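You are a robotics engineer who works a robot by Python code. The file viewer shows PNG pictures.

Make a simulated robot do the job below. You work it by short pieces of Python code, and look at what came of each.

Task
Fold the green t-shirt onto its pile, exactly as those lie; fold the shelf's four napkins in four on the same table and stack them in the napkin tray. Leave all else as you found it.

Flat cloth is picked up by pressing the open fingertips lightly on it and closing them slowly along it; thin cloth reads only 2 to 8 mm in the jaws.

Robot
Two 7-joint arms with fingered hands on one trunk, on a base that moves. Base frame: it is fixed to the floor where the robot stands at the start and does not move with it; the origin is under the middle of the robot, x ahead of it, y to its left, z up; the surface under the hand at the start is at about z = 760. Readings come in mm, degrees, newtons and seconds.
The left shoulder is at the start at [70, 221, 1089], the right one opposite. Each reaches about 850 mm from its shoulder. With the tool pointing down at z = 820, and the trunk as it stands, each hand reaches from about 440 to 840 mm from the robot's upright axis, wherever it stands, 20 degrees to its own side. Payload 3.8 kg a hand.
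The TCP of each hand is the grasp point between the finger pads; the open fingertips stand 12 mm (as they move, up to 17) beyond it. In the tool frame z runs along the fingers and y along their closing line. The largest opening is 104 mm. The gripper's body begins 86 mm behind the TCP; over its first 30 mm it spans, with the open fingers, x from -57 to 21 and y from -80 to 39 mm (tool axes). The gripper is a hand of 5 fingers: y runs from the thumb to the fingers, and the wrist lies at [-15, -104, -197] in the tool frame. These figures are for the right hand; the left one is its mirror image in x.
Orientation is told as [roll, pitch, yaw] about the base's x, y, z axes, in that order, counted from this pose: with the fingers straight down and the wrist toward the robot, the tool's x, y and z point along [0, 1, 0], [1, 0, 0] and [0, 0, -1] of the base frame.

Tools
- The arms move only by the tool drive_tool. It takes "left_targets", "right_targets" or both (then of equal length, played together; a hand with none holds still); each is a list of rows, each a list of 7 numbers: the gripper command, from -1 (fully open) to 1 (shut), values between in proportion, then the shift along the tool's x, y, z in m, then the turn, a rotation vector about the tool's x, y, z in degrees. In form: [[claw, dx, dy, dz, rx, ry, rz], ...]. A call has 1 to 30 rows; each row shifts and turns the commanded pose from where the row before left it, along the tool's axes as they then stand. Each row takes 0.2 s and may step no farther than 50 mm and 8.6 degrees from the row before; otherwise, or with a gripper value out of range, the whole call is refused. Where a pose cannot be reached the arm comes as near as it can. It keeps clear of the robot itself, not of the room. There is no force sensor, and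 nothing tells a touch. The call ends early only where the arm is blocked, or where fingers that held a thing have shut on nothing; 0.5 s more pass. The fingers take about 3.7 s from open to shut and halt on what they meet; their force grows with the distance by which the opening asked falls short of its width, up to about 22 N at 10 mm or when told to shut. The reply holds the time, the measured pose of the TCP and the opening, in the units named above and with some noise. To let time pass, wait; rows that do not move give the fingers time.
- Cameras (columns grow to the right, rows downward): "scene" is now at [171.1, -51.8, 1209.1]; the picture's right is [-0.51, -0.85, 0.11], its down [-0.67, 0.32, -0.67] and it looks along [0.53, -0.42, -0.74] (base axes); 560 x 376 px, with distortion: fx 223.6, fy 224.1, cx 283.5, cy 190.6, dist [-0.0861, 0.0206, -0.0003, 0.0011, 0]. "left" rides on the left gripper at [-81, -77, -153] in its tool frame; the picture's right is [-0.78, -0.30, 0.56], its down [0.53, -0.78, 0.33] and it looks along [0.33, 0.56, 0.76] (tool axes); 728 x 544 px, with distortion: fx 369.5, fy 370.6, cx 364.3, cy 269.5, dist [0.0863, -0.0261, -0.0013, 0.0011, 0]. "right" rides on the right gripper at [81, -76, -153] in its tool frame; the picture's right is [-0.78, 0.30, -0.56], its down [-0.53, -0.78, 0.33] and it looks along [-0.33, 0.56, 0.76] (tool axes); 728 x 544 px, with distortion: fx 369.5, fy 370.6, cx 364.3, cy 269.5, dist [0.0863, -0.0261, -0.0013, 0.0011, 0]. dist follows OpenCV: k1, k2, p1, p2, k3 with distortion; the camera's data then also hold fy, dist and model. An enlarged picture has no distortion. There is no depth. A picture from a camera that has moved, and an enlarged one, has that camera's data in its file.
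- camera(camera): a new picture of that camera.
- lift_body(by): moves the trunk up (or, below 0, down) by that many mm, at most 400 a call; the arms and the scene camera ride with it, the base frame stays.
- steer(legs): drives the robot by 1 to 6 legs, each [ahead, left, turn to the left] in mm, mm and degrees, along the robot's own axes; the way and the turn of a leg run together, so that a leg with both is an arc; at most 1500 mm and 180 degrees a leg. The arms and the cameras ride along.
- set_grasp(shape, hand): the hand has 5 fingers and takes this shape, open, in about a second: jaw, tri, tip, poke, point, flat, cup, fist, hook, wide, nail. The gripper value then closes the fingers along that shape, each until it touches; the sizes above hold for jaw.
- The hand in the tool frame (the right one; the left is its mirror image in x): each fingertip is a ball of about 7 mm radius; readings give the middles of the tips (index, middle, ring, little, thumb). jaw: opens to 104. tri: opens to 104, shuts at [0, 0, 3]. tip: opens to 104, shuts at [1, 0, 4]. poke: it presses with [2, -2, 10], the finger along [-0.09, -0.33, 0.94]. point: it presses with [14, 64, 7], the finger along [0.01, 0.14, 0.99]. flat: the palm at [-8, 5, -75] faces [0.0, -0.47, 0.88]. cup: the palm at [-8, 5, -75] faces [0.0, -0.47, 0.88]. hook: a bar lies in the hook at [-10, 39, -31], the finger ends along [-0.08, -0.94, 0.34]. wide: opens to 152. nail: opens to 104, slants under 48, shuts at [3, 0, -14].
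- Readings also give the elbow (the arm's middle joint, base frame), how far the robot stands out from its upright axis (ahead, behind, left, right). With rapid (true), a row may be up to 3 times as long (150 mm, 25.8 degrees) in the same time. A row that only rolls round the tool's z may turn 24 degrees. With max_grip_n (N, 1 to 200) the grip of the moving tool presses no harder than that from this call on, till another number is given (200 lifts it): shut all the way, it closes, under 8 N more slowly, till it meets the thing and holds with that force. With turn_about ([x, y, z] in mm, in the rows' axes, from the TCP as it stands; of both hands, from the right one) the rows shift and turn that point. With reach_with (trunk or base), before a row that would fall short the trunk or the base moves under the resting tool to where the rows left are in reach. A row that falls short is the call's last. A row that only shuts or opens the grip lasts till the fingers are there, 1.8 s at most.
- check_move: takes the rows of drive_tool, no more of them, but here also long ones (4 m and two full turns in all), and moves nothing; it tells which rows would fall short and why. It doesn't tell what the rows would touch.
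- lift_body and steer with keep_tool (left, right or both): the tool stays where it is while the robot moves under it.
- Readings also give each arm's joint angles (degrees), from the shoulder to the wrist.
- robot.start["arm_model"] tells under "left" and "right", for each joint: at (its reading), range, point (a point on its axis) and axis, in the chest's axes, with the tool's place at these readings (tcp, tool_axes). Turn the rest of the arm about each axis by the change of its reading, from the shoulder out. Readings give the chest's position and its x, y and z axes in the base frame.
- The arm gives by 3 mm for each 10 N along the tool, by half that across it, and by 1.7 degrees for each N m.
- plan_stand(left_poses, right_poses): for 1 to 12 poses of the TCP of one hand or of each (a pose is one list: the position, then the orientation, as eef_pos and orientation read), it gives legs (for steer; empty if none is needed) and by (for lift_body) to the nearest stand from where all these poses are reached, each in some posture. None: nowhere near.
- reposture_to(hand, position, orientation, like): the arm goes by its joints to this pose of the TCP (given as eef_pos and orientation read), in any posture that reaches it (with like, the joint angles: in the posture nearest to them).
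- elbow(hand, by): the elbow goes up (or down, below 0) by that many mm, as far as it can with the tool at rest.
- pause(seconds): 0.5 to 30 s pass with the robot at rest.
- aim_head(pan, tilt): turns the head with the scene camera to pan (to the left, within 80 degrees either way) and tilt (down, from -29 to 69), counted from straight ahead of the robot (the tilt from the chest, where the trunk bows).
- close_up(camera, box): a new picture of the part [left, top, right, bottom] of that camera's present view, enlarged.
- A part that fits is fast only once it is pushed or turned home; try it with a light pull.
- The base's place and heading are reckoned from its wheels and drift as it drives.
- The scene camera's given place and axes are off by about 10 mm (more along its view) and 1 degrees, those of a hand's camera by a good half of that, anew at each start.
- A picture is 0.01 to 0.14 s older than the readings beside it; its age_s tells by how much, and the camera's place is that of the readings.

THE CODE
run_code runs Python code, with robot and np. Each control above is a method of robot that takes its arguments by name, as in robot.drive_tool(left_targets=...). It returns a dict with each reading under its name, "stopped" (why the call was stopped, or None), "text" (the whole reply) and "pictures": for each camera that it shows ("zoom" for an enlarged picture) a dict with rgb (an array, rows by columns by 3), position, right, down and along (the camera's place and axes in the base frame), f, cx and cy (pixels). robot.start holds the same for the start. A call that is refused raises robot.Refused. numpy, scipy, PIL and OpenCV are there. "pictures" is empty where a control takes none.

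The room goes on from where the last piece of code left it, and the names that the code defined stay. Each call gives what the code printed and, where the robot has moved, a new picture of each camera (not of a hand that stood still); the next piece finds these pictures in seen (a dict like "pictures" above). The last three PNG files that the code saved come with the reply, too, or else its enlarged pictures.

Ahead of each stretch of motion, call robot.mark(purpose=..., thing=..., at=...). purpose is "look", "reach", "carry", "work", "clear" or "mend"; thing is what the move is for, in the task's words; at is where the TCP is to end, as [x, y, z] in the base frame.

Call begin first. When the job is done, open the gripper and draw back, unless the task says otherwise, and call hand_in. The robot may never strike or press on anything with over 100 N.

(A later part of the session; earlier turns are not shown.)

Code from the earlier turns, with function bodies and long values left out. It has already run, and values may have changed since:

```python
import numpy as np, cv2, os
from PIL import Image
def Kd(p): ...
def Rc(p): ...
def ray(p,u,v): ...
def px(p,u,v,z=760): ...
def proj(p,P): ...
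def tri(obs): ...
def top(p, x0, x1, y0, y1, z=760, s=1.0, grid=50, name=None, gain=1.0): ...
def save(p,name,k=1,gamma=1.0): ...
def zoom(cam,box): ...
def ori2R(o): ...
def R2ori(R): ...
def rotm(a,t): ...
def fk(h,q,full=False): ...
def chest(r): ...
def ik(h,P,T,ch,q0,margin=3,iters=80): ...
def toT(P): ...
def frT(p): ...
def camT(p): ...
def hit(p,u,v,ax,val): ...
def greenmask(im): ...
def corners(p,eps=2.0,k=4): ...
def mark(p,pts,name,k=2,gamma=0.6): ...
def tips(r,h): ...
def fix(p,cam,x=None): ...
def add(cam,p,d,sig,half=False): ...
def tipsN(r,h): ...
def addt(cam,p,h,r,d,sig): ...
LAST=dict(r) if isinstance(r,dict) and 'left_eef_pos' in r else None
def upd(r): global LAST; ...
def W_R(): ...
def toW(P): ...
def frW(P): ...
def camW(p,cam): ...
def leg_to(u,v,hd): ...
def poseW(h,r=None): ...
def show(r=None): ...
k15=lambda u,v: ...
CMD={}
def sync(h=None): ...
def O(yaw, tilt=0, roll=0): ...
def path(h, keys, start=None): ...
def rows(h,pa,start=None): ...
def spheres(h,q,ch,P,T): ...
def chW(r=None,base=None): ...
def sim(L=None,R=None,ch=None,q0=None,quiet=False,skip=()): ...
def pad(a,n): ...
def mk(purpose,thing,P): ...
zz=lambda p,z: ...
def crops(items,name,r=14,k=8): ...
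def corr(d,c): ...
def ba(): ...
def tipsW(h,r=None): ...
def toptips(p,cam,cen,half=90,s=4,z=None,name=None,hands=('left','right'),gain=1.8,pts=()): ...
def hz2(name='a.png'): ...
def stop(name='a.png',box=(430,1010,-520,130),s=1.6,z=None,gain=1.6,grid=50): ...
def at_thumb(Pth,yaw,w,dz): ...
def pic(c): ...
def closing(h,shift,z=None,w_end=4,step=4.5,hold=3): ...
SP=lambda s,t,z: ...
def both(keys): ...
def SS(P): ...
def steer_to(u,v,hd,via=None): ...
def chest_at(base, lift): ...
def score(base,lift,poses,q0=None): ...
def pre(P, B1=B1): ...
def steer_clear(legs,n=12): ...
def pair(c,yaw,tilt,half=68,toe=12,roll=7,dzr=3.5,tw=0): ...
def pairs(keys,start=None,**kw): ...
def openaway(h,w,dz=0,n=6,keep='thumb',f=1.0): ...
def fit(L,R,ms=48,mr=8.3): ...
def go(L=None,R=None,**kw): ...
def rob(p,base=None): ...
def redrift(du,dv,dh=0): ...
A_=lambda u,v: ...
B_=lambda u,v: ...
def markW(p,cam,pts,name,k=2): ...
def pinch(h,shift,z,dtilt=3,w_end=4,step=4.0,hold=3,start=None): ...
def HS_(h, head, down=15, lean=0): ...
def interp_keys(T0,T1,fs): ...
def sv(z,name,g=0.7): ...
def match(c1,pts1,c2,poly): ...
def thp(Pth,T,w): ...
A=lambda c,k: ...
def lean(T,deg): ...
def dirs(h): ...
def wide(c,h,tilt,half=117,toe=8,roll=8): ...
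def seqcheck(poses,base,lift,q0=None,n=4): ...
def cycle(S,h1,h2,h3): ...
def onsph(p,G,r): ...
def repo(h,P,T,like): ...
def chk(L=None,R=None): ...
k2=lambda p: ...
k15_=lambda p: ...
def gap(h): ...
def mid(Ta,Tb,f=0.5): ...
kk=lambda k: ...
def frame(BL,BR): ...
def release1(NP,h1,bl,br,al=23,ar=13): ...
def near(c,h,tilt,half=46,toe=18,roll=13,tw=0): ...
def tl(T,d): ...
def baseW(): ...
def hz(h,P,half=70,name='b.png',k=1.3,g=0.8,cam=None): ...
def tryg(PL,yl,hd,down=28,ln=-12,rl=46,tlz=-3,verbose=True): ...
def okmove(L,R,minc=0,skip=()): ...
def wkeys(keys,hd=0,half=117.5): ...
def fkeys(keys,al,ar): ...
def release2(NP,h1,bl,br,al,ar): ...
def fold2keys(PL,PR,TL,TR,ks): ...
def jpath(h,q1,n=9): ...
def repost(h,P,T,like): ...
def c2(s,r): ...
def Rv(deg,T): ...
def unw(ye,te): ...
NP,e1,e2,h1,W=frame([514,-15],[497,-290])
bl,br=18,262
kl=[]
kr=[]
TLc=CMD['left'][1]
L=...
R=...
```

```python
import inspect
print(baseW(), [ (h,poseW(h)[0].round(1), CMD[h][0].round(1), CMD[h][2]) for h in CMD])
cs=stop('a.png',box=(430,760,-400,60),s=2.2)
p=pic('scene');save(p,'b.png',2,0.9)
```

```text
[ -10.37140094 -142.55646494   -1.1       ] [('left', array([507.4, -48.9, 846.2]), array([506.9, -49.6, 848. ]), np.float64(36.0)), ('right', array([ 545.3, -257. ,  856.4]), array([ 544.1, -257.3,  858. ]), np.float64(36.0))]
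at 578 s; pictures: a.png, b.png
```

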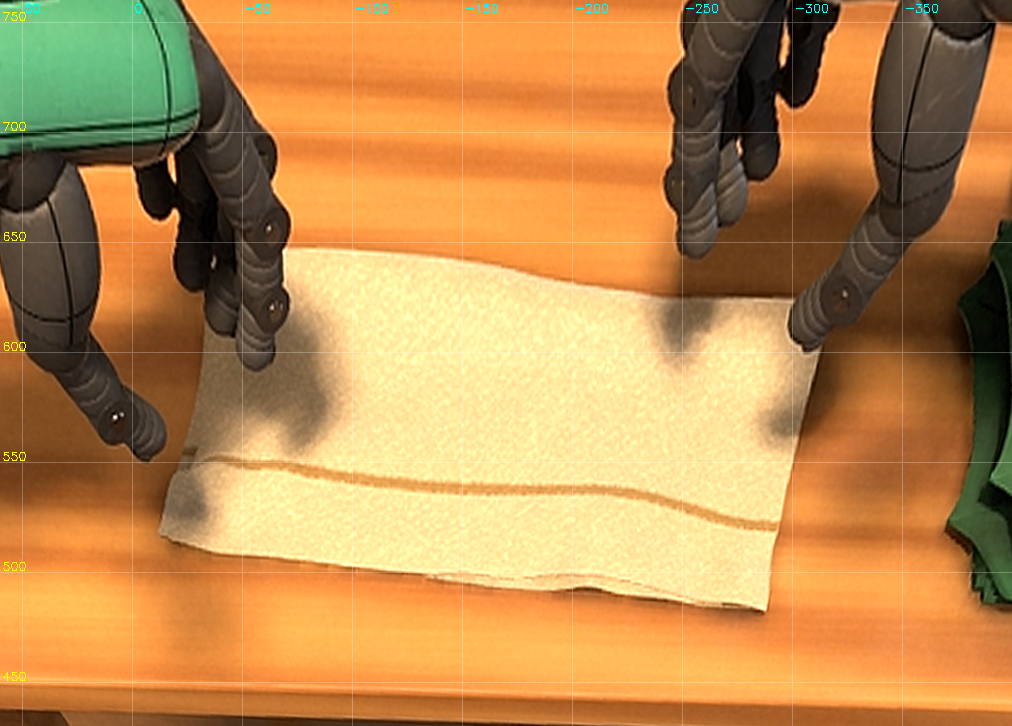

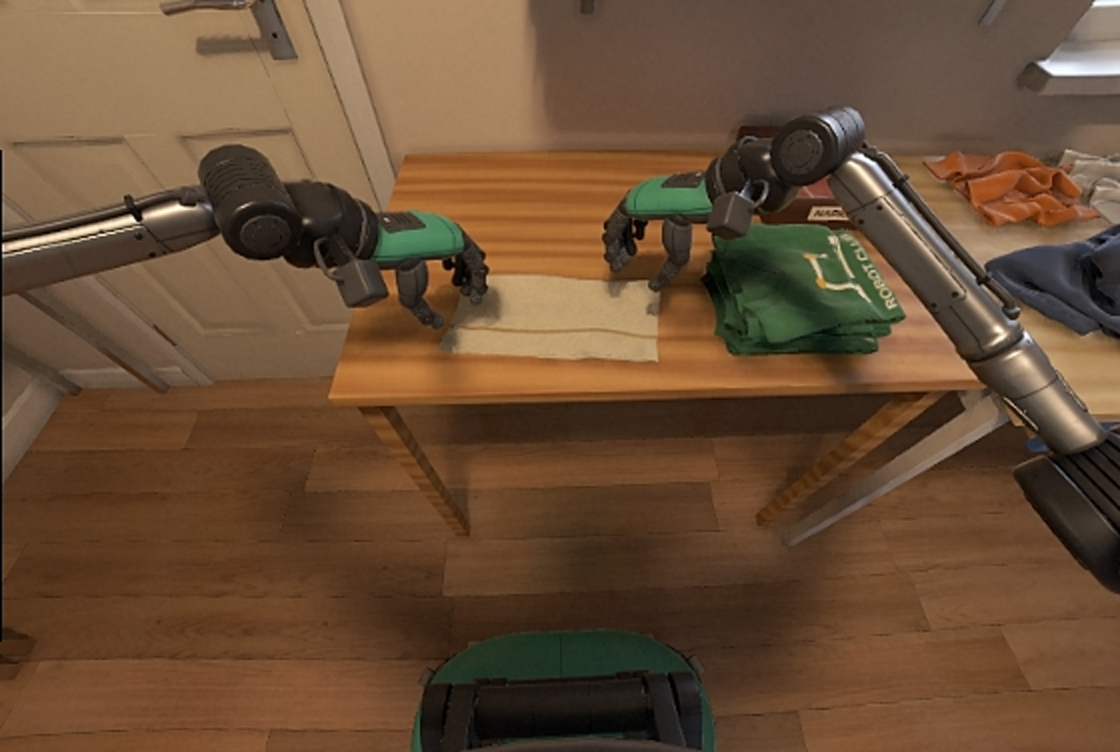

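```python
mk('reach','beige napkin',[520,-154,790])
r=upd(robot.steer(legs=[leg_to(80,-142,0)],keep_tool='both'));sync()
print(baseW().round(1),[(h,poseW(h)[0].round(1),LAST[h+'_joint angles']) for h in CMD])
cs=stop('a.png',box=(430,760,-400,60),s=2.2)
```

```text
[ 8.250e+01 -1.412e+02  1.000e-01] [('left', array([510.4, -50.6, 845.7]), [92.9, 66.6, -97.1, 132.3, 60.1, -42.7, 27.3]), ('right', array([ 547.9, -258.7,  856.3]), [37.7, 51.8, -31.8, 124.0, 63.6, -66.7, 0.4])]
at 581 s; pictures: scene, a.png
```

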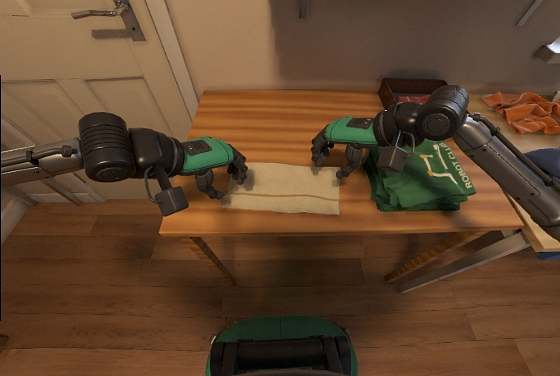

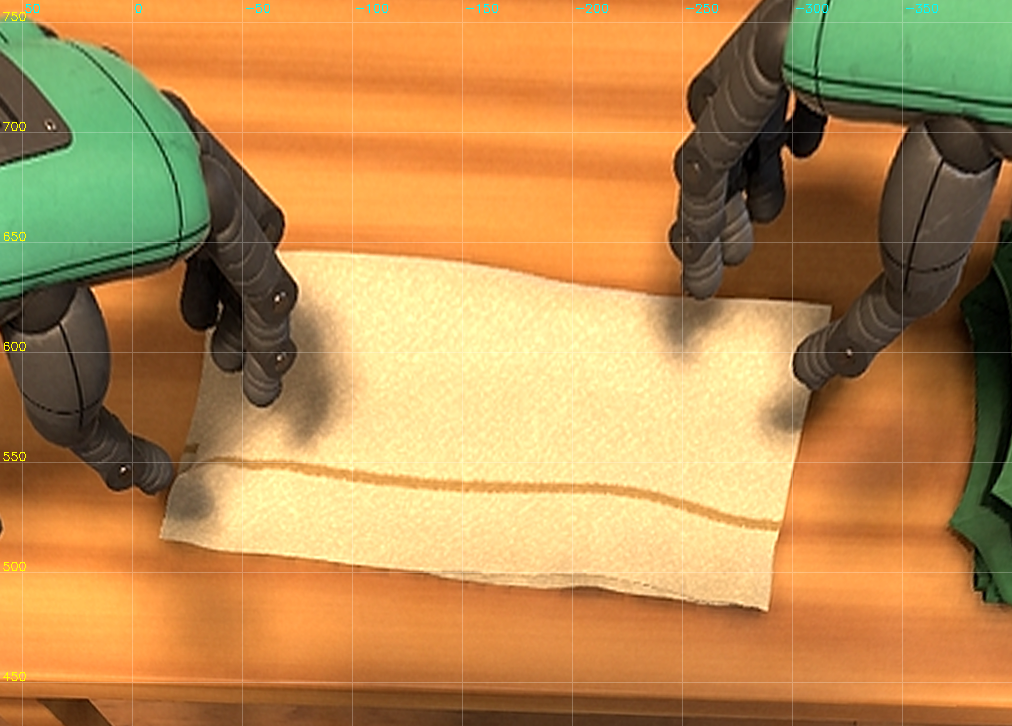

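```python
hs=-8.5;f1,f2=dirs(hs)
PL=np.array([521.,-154.5,0]);PR=np.array([610.,-172,0])
TL=O(hs-89,1.5,4);TR=O(hs+89,1.5,1)
print(np.linalg.norm(PR-PL))
L=path('left',[(4,[514,-115,835],mid(CMD['left'][1],TL,0.65),38),(3,zz(PL,798),TL,38),(2,zz(PL,780),TL,38)])
R=path('right',[(4,[600,-205,845],mid(CMD['right'][1],TR,0.65),38),(3,zz(PR,801),TR,38),(2,zz(PR,783),TR,38)])
okmove(L,R,minc=-20,skip=('table',))
q,_,_=sim(L,R,skip=('table',))
TL1=tl(TL,4.5);TR1=tl(TR,4.5)
kl,kr=fold2keys(PL,PR,TL1,TR1,[(3,0,0,818,0),(4,0,-45,918,0),(2,0,0,892,4),(2,0,60,877,8),(2,0,108,848,13),(2,0,148,810,18),(2,0,175,779.5,20)])
L2=path('left',kl,start=[zz(PL,770),TL1,0]);R2=path('right',kr,start=[zz(PR,772),TR1,0])
sim(L2,R2,q0=q,skip=('table',));
print(LAST['left_elbow'],LAST['right_elbow'])
```

```text
90.7041895394033
ik {'left': (np.float64(0.1), 8), 'right': (np.float64(0.1), 7)} near {'arms': (12, 4, 'hand3', 'hand2')} {'left': [89, 38, -98, 103, 100, -43, -43], 'right': [55, 27, -47, 87, 74, -73, -41]}
9 ['every row is in reach']
ik {'left': (np.float64(0.1), 8), 'right': (np.float64(0.1), 7)} near {'arms': (12, 4, 'hand3', 'hand2')} {'left': [89, 38, -98, 103, 100, -43, -43], 'right': [55, 27, -47, 87, 74, -73, -41]}
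ik {'left': (np.float64(0.3), 6), 'right': (np.float64(0.2), 6)} near {'arms': (17, 16, 'hand3', 'hand6')} {'left': [67, 61, -79, 89, 143, -60, -101], 'right': [76, -11, -63, 44, 63, -73, -34]}
[376.9, 220.0, 1087.0] [69.0, -646.1, 950.2]
at 581 s; pictures: scene
```

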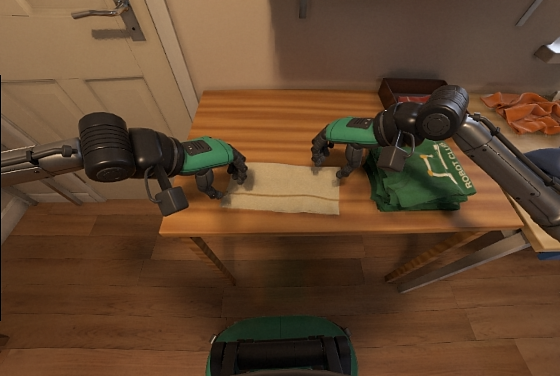

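```python
La=L+[[zz(PL,770),TL1,0]]+L2;Ra=R+[[zz(PR,772),TR1,0]]+R2
t=robot.check_move(left_targets=rows('left',La)[:30],right_targets=rows('right',Ra)[:30])['text'];print(len(La),t[:600])
if 'every row is in reach' in t:
    mk('reach','beige napkin',zz(PL,780))
    r=go(L,R)
    print([(h,poseW(h)[0].round(1),LAST[h+'_joint angles']) for h in CMD])
    cs=stop('a.png',box=(430,760,-400,60),s=2.2)
```

```text
27 every row is in reach
left fingertips at the last pose, as now bent (base frame): [[513.0, -180.0, 787.0], [529.0, -187.0, 788.0], [544.0, -193.0, 793.0], [559.0, -196.0, 805.0], [538.0, -142.0, 766.0]]
right fingertips at the last pose, as now bent (base frame): [[614.0, -181.0, 773.0], [629.0, -189.0, 772.0], [645.0, -196.0, 776.0], [660.0, -198.0, 787.0], [598.0, -227.0, 786.0]]
left at [ 520.4 -154.5  780.1] off [-0.6 -0.   0.1] 0.3 w 36.8
right at [ 609.  -172.   783.1] off [-1.  -0.   0.1] 0.2 w 37.8
[('left', array([ 520.4, -154.5,  780.1]), [87.2, 38.3, -96.7, 103.2, 98.6, -44.4, -42.9]), ('right', array([ 609. , -172. ,  783.1]), [54.3, 26.6, -46.8, 87.1, 73.8, -73.1, -41.4])]
at 583 s; pictures: scene, right, left, a.png
```

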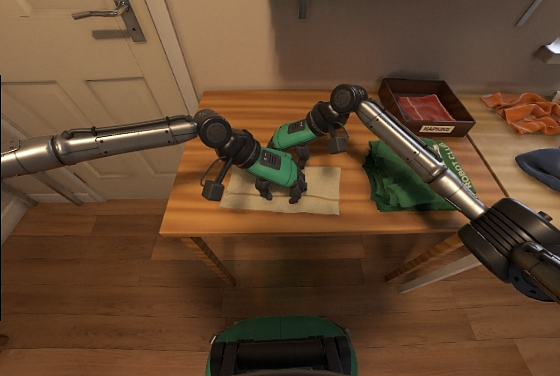

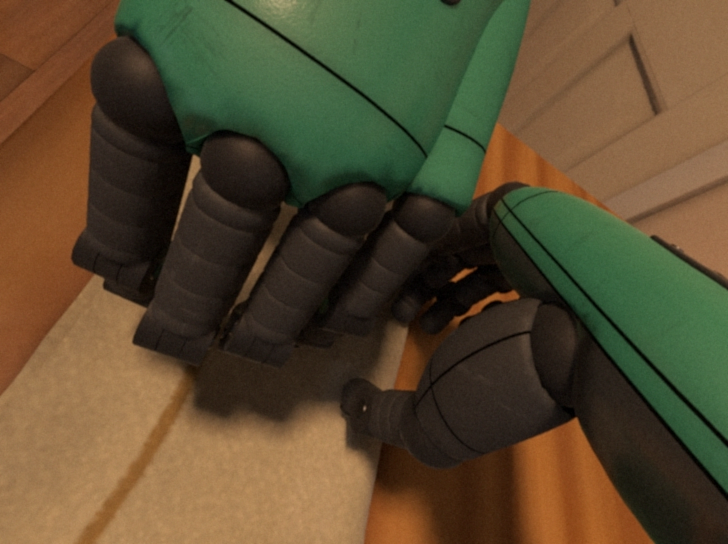

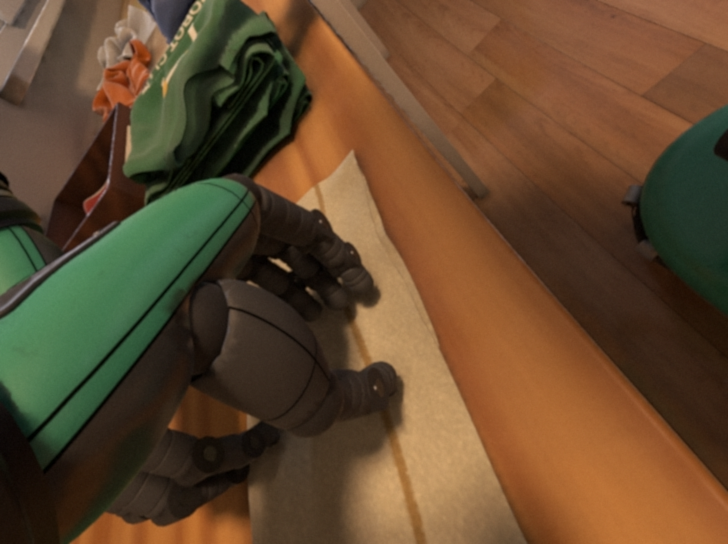

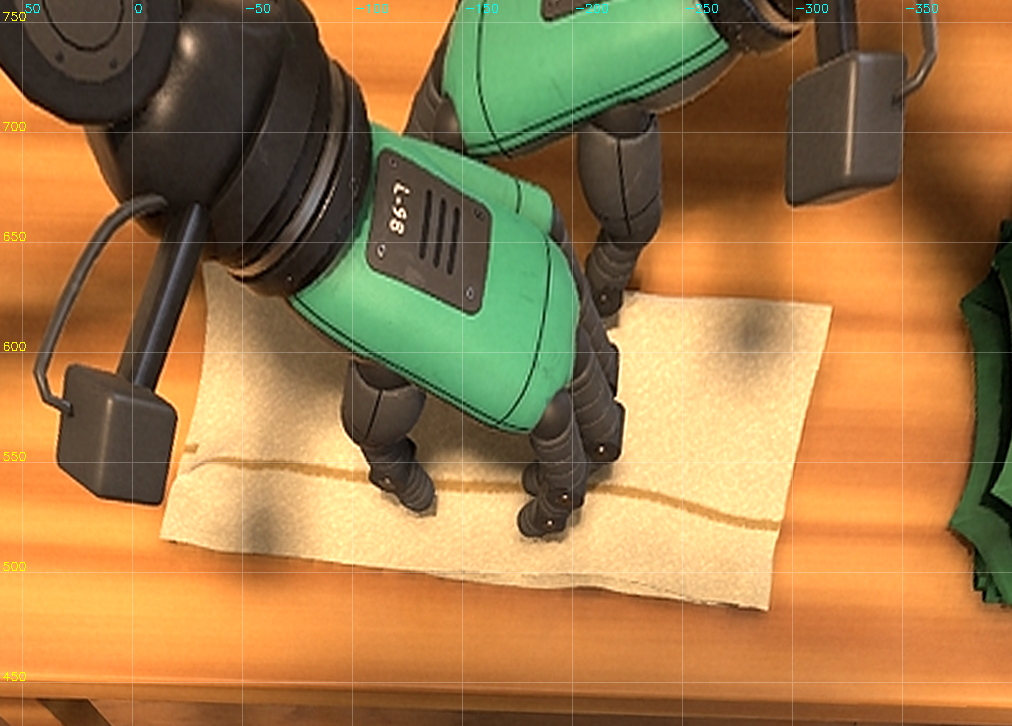

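```python
for h,nm in (('left','a.png'),('right','b.png')):
    c=camW(pic(h),h);im=top(c,450,680,-330,10,z=762,s=2.5,gain=1.6)
    for k in ('left','right'):
        for t_ in tipsW(k):
            cv2.circle(im,(int((10-t_[1])*2.5),int((680-t_[0])*2.5)),4,(255,0,0) if k=='left' else (0,0,255),-1)
    Image.fromarray(im).save(nm)
print(tipsW('left').round(1),tipsW('right').round(1))
```

```text
[[ 511.3 -180.6  776.9]
 [ 527.5 -181.9  777.3]
 [ 544.9 -184.4  781.6]
 [ 558.4 -187.2  795.1]
 [ 523.7 -129.1  776.8]] [[ 606.4 -145.6  779.8]
 [ 623.9 -148.8  779.7]
 [ 641.4 -151.   783.4]
 [ 655.9 -151.4  795.6]
 [ 604.2 -198.9  778.7]]
at 583 s; pictures: a.png, b.png
```

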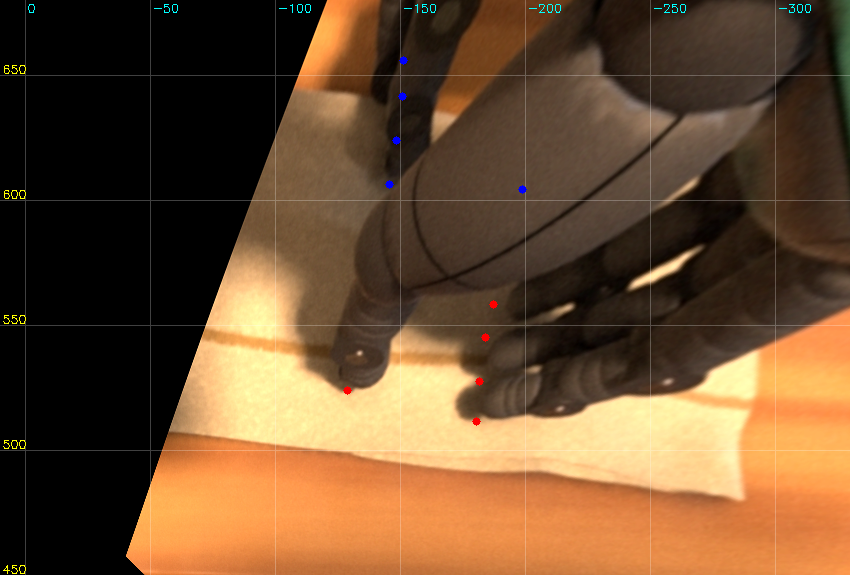

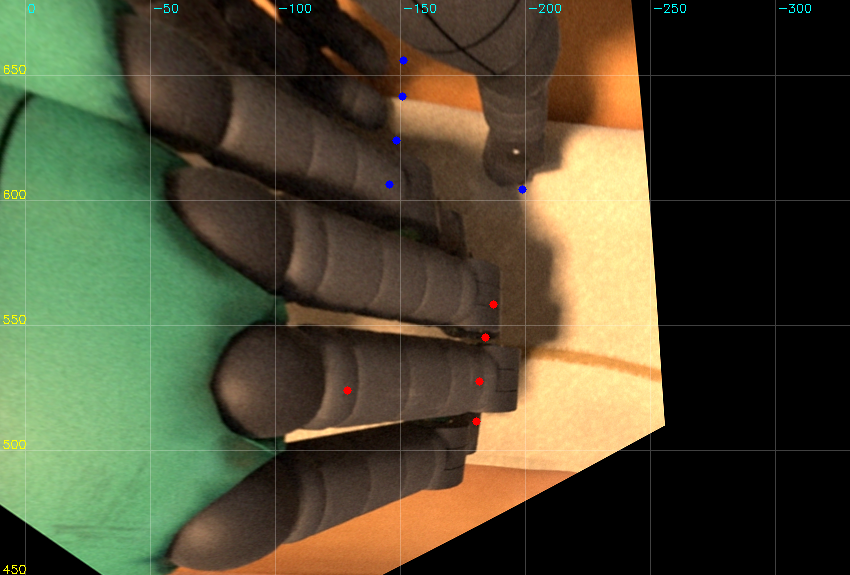

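```python
mk('work','beige napkin',zz(PL,818))
L=path('left',[(3,zz(PL,769.5),TL,38)]);R=path('right',[(3,zz(PR,772.5),TR,38)])
L+=pinch('left',-3,769.2,dtilt=4.5,step=3.5,start=L[-1]);R+=pinch('right',-3,772.2,dtilt=4.5,step=3.5,start=R[-1])
PL1=L[-1][0].copy();PR1=R[-1][0].copy();TL1=L[-1][1];TR1=R[-1][1]
L+=path('left',[(4,zz(PL1,817),None,0)],start=L[-1]);R+=path('right',[(4,zz(PR1,819.5),None,0)],start=R[-1])
print(len(L))
r=go(L,R,max_grip_n=20)
print(gap('left'),gap('right'))
cs=stop('a.png',box=(430,760,-400,60),s=2.2)
```

```text
20
left at [ 521.  -151.3  817.2] off [-0.3  0.2  0.2] 0.4 w 0.2
right at [ 608.9 -175.2  819.8] off [-0.6 -0.3  0.3] 0.2 w 7.2
[13.2 11.7] [16.1 18.7]
at 588 s; pictures: scene, right, left, a.png
```

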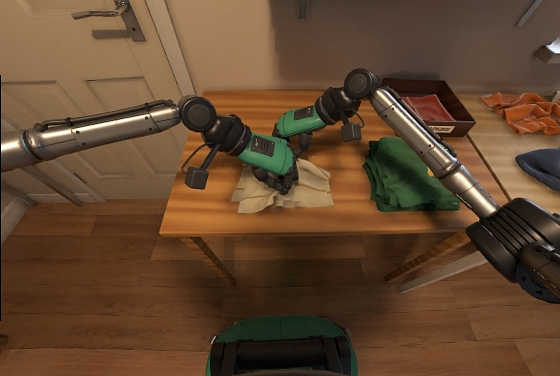

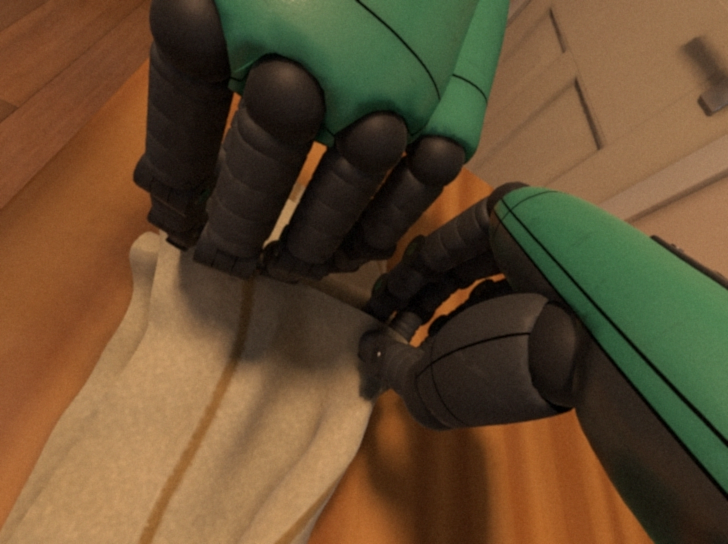

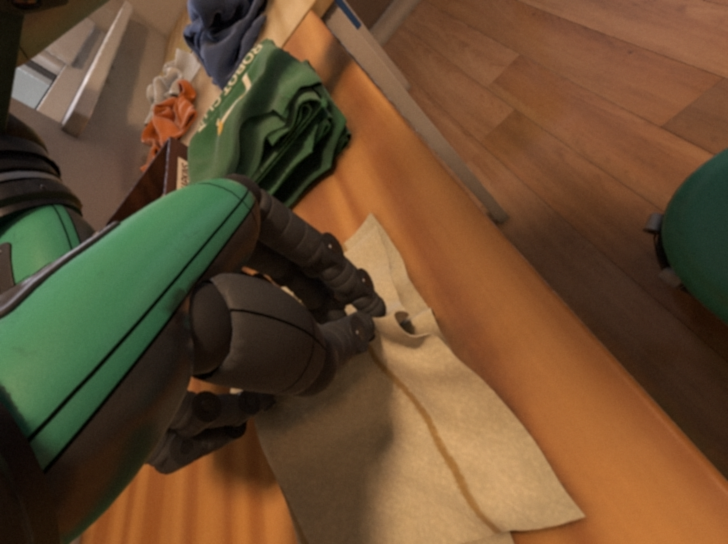

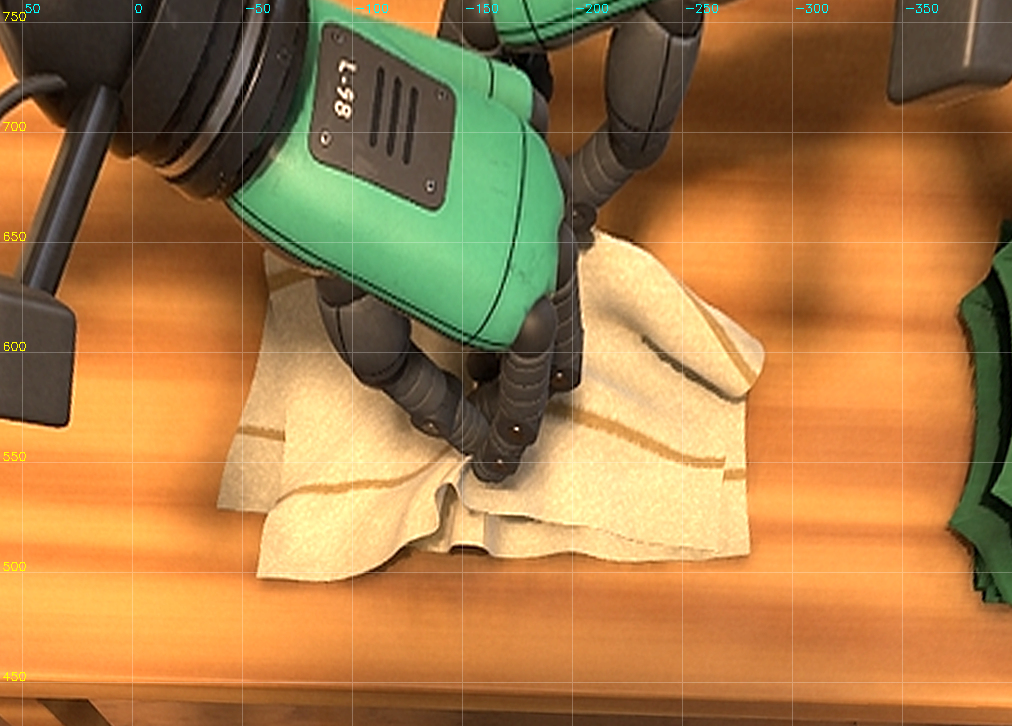

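```python
cz=hz('scene',[540,-160,780],half=62,name='a.png',k=2,g=0.8)
czl=hz('left',[515,-152,790],half=130,name='b.png',k=1.3,g=0.8)
czr=hz('right',[540,-200,790],half=230,name='c.png',k=1.3,g=0.8)
```

```text
at 588 s; pictures: a.png, b.png, c.png
```

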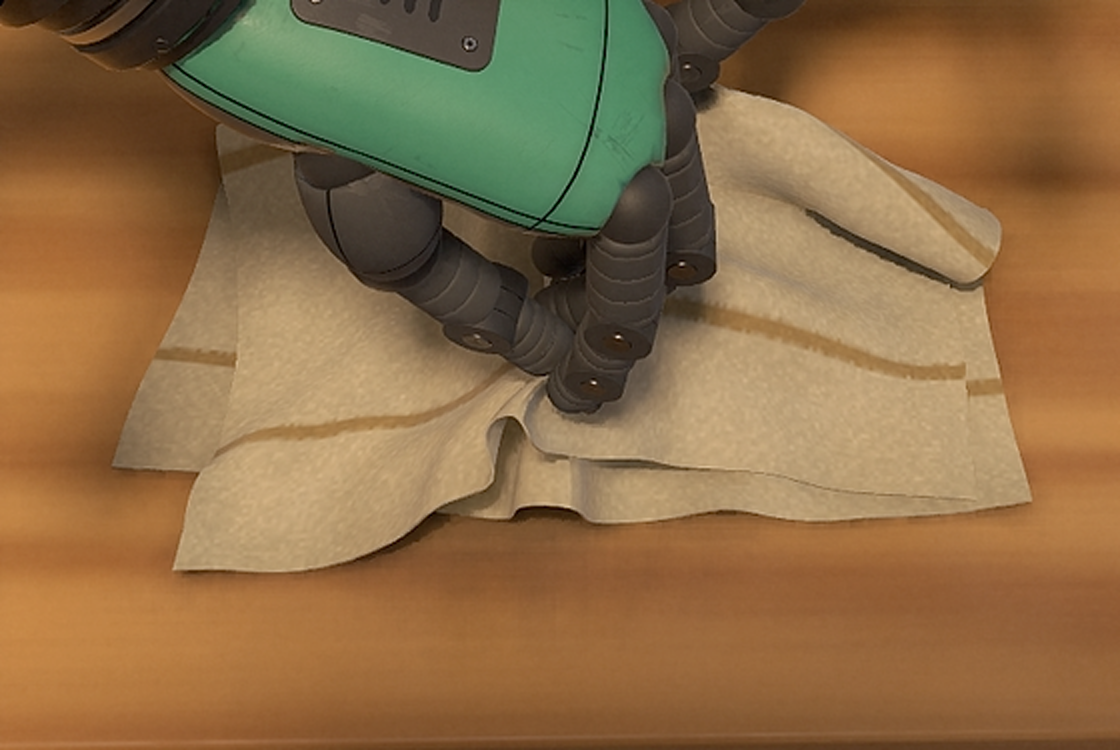

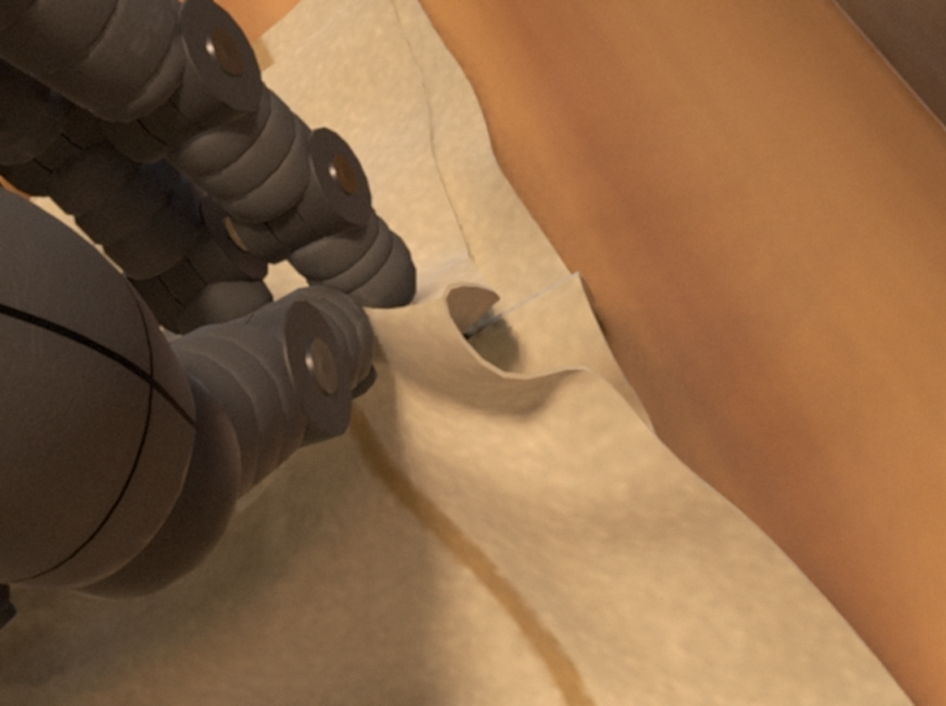

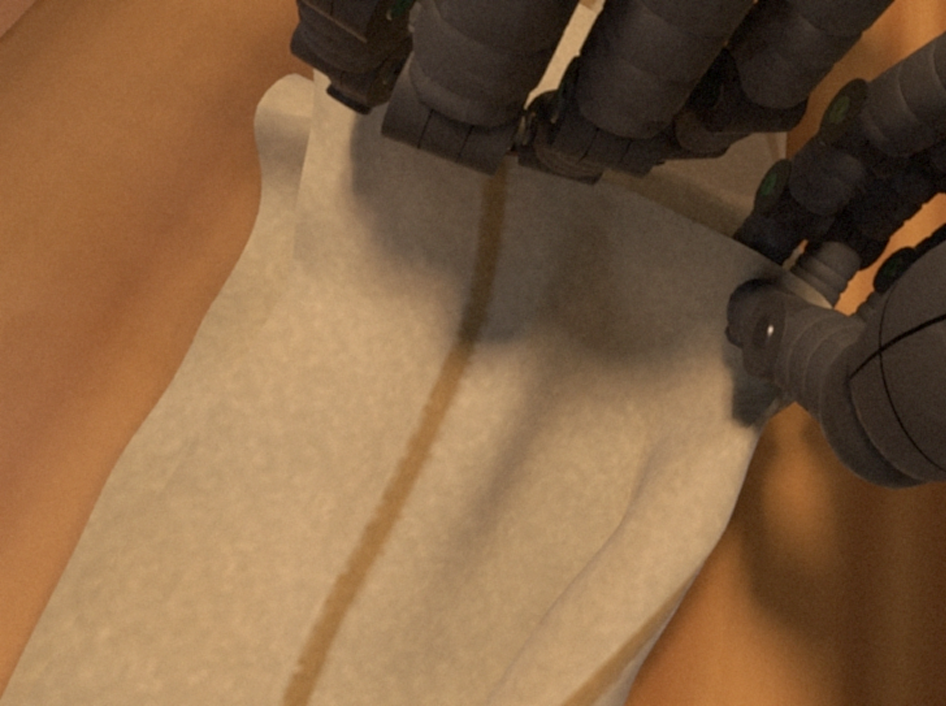

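```python
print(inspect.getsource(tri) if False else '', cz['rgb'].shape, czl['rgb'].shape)
for nm,(x,y) in dict(baseL=(505,520),topL=(517,509),topR=(578,510),baseR=(592,522),upL=(512,440),upR=(572,460),LL=(112,467),LR=(1031,502),TLc=(174,571),TRc=(977,498),mid=(800,520)).items():
    print(nm,[hit(cz,x/2,y/2,2,z).tolist() for z in (761,775,790)])
for nm,(x,y) in dict(a=(578,273),b=(468,334),c=(607,345),d=(490,365)).items():
    print(nm,[hit(czl,x/1.3,y/1.3,2,z).tolist() for z in (761,775,790)])
print(tipsW('left').round(1),tipsW('right').round(1))
```

```text
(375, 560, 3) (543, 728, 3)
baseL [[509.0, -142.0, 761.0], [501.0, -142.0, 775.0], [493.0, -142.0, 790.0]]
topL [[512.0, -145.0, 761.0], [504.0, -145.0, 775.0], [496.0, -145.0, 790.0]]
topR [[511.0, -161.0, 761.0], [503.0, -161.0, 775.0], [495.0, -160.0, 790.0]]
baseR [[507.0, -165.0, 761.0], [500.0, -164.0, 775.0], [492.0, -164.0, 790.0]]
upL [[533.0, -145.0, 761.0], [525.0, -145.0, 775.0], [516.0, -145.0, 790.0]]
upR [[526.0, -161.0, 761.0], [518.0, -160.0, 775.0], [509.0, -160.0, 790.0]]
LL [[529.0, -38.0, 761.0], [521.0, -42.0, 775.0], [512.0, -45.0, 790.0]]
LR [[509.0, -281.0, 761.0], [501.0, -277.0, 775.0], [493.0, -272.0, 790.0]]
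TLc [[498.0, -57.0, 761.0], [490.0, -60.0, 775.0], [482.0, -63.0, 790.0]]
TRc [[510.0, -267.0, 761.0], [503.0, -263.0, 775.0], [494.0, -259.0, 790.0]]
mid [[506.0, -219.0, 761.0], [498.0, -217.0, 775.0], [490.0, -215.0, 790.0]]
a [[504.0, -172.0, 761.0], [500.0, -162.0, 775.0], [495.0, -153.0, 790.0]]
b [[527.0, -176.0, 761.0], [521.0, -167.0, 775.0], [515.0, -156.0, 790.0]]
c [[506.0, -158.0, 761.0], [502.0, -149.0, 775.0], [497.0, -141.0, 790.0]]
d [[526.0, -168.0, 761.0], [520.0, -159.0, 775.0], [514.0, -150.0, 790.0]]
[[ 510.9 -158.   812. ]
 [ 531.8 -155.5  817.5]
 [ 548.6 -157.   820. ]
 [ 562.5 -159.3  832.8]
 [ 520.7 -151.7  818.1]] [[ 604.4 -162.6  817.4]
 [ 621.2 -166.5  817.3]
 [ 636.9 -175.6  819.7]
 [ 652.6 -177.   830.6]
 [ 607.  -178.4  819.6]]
at 588 s; pictures: none, as the robot has not moved
```

```python
mk('mend','beige napkin',[523,-154,770])
Pn=np.array([523.,-154.5,0]);Tn=O(hs-87,2.5,4)
L=path('left',[(3,zz(Pn+[-0.5,0.5,0],799),mid(TL1,Tn),0),(3,zz(Pn,796),Tn,18),(3,zz(Pn,786),Tn,31),(2,zz(Pn,776),Tn,32)])
r=go(L,None)
print(gap('left'),gap('right'))
cz=hz('scene',[540,-160,780],half=62,name='a.png',k=2,g=0.8)
czl=hz('left',[515,-152,780],half=130,name='b.png',k=1.3,g=0.8)
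```

```text
left at [ 522.8 -154.2  776.8] off [-0.2  0.3  0.8] 0.2 w 30.0
[46.4 47.5] [16.1 18.7]
at 590 s; pictures: scene, left, a.png, b.png
```

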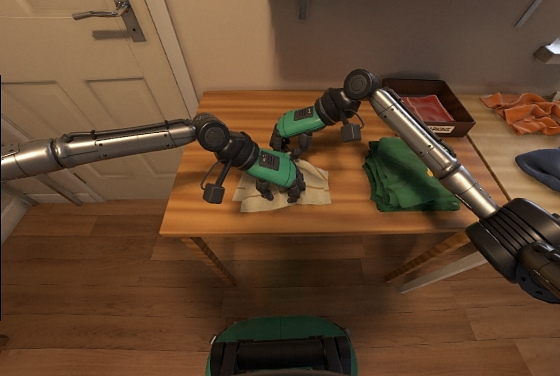

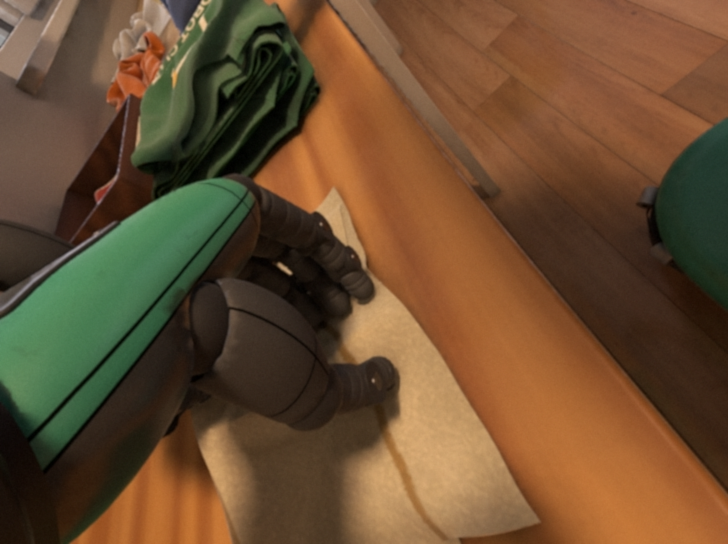

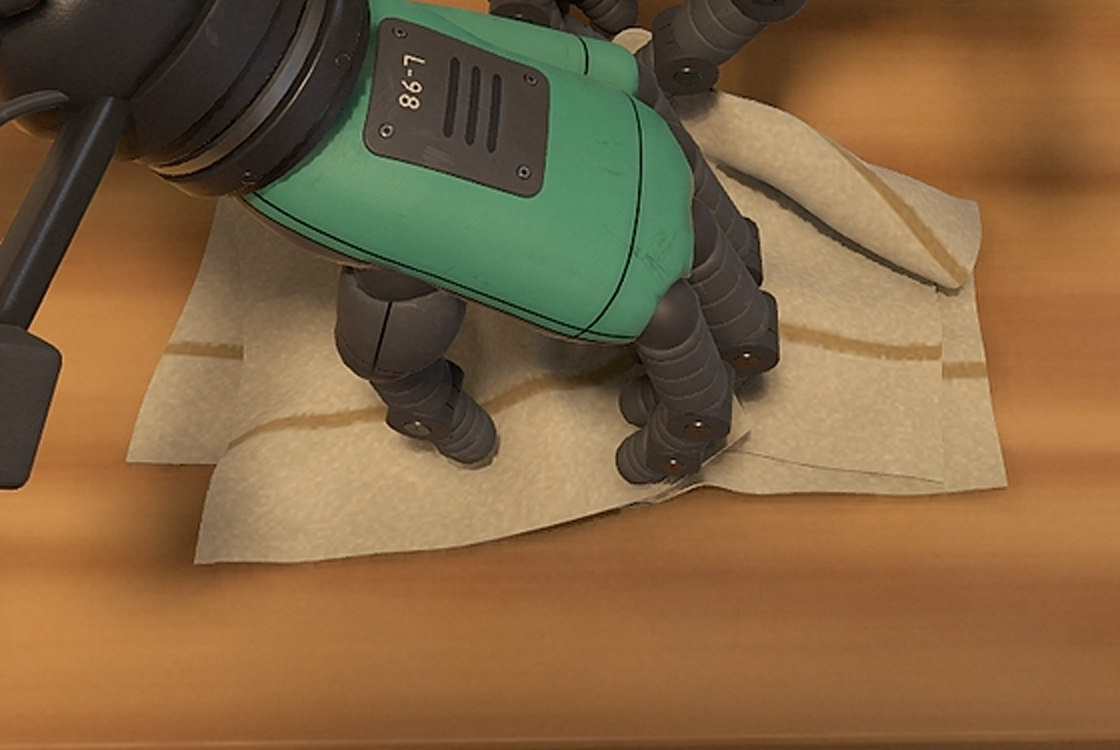

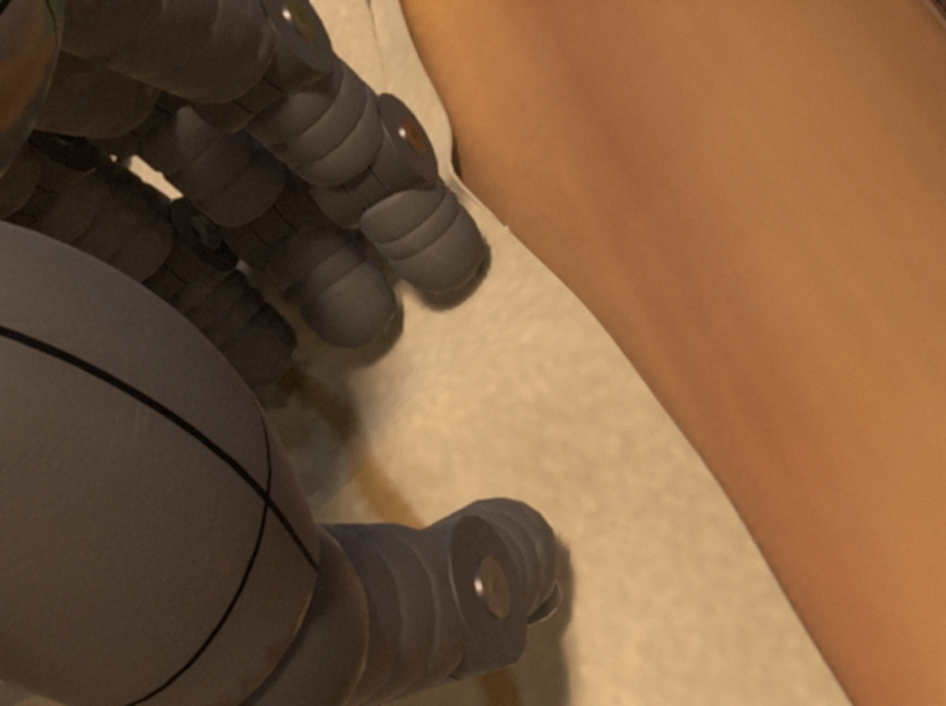

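```python
PRc,TRc_=CMD['right'][0].copy(),CMD['right'][1]
TLh=O(-22,6,-3);TRh=O(14,6,3)
L=path('left',[(3,[522,-152,806],Tn,32),(3,[535,-112,835],mid(Tn,TLh,0.3),30),(4,[590,-45,850],mid(Tn,TLh,0.75),28),(3,[625,-30,845],TLh,28),(3,[632,-30,842],TLh,28)])
R=path('right',[(4,zz(PRc+[3,0,0],783),TRc_,0),(3,zz(PRc+[3,0,0],782),TRc_,22),(2,zz(PRc+[3,0,0],812),TRc_,28),(3,[616,-225,842],mid(TRc_,TRh,0.45),28),(4,[620,-285,845],TRh,28)])
if okmove(L,R,minc=-5):
    mk('mend','beige napkin',[548,-30,842])
    r=go(L,R)
    r=steer_to(-8,-144,0)
    cs=stop('a.png',box=(430,760,-400,60),s=2.2)
    cz=hz('scene',[560,-160,765],half=62,name='b.png',k=2,g=0.8)
```

```text
ik {'left': (np.float64(0.3), 11), 'right': (np.float64(0.3), 0)} near {'arms': (-5, 5, 'hand1', 'hand2')} {'left': [92, 55, -95, 113, 50, -47, 52], 'right': [39, 43, -33, 118, 35, -73, 32]}
23 ['every row is in reach']
left at [632.  -30.2 842.3] off [ 0.  -0.2  0.3] 0.3 w 27.4
right at [ 619.2 -284.8  845.1] off [-0.8  0.2  0.1] 0.2 w 28.6
base [  -9.7 -144.3   -0.2] {'left': [1.7, 0.7, -0.4], 'right': [1.6, 0.1, -1.0]}
at 597 s; pictures: scene, right, left, a.png, b.png
```

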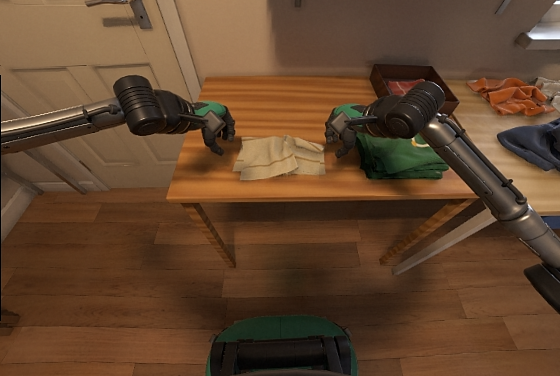

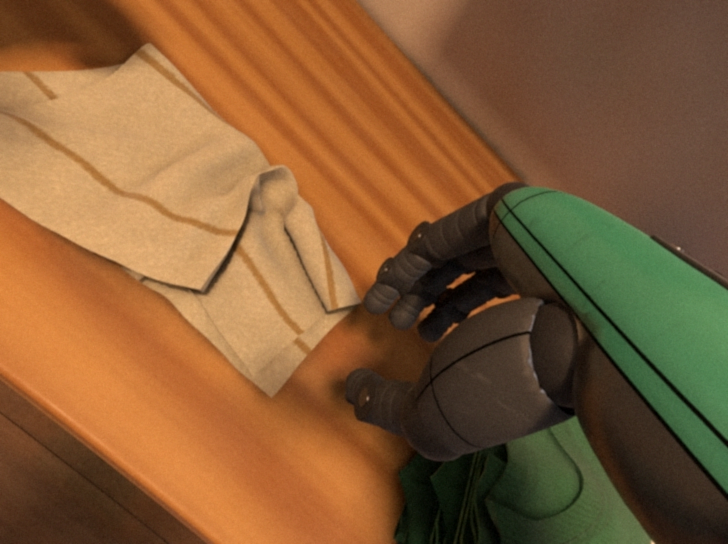

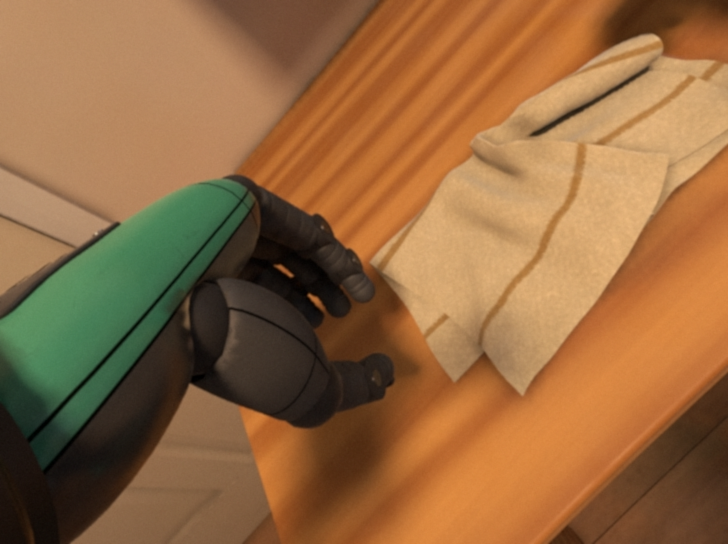

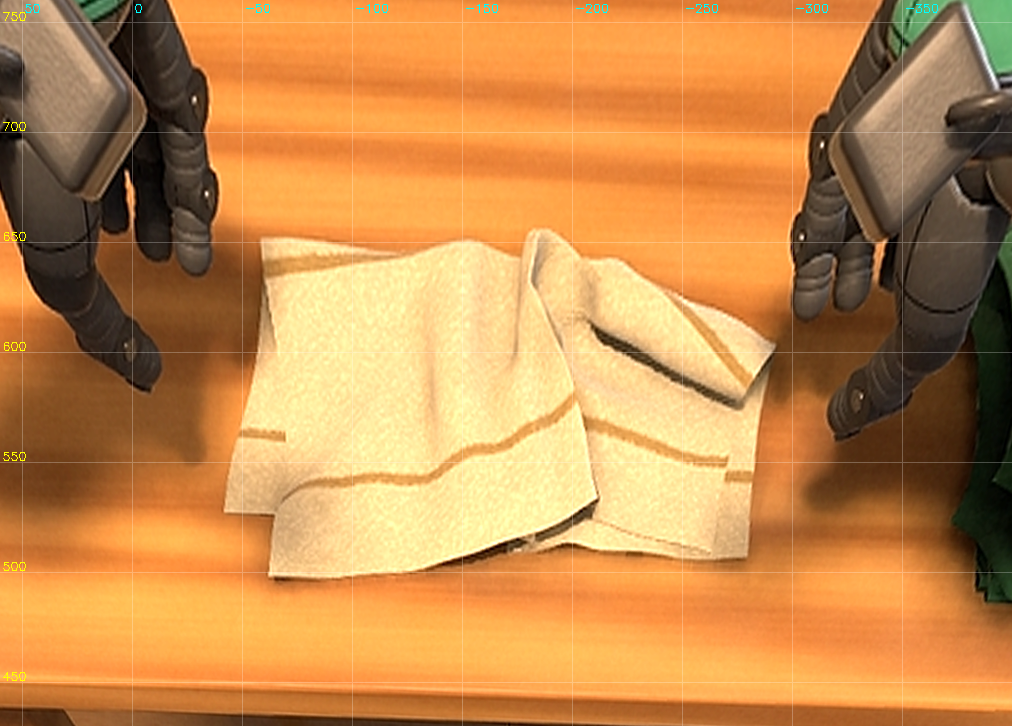

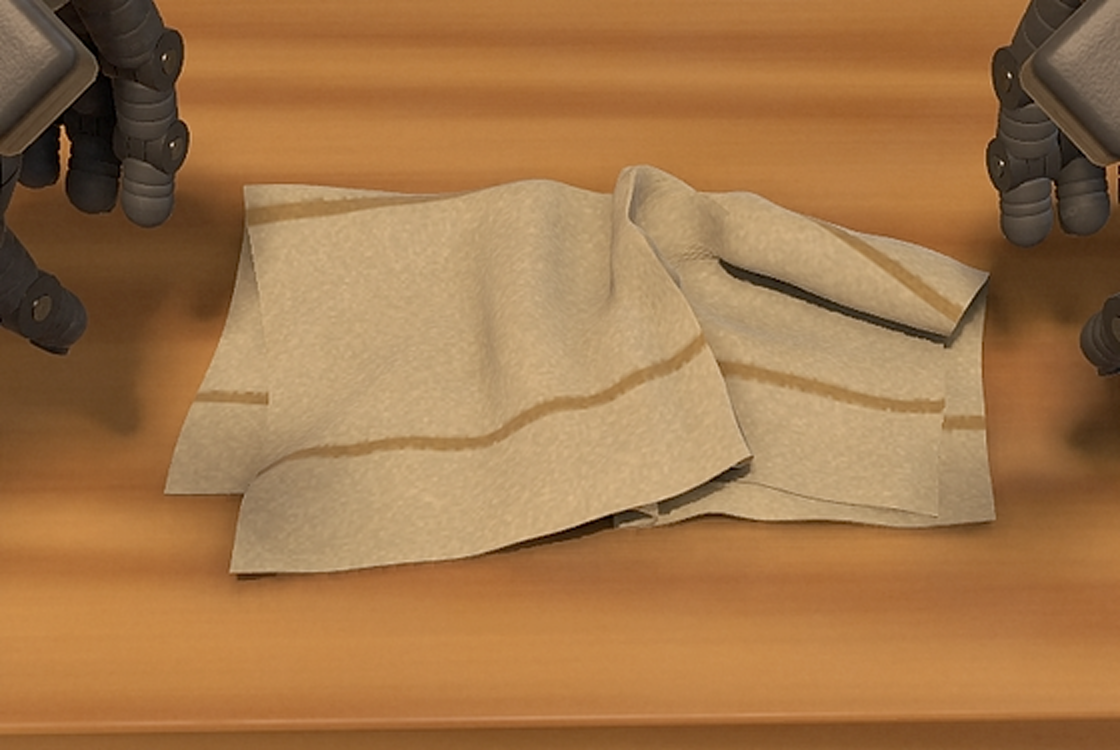

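```python
cl=hz('left',[545,-60,761],half=110,name=None);top(cl,480,620,-120,0,z=761,s=6,grid=10,name='a.png',gain=1.4)
cr=hz('right',[540,-272,761],half=110,name=None);top(cr,480,620,-320,-200,z=761,s=6,grid=10,name='b.png',gain=1.4)
print(tipsW('left').round(1),tipsW('right').round(1))
print(np.array(LAST['right_fingertips']),np.array(LAST['left_fingertips']))
```

```text
[[559.5 -48.8 839.5]
 [566.  -33.5 839.3]
 [572.9 -18.5 843. ]
 [579.8  -4.1 854.1]
 [522.5 -27.4 836.4]] [[ 548.1 -279.8  843. ]
 [ 552.1 -295.6  841.5]
 [ 557.4 -312.2  844.9]
 [ 559.9 -327.2  855.9]
 [ 508.2 -295.6  839.5]]
[[  5.9  21.1   3.5]
 [-10.4  21.1   4.2]
 [-27.6  22.7   0. ]
 [-42.2  22.7 -11.8]
 [  0.1 -21.5   2.3]] [[ -5.7  20.8   4.6]
 [ 10.9  20.9   3.9]
 [ 27.2  21.9  -0.5]
 [ 42.6  23.9 -12.3]
 [ -0.2 -21.7   3. ]]
at 597 s; pictures: a.png, b.png
```

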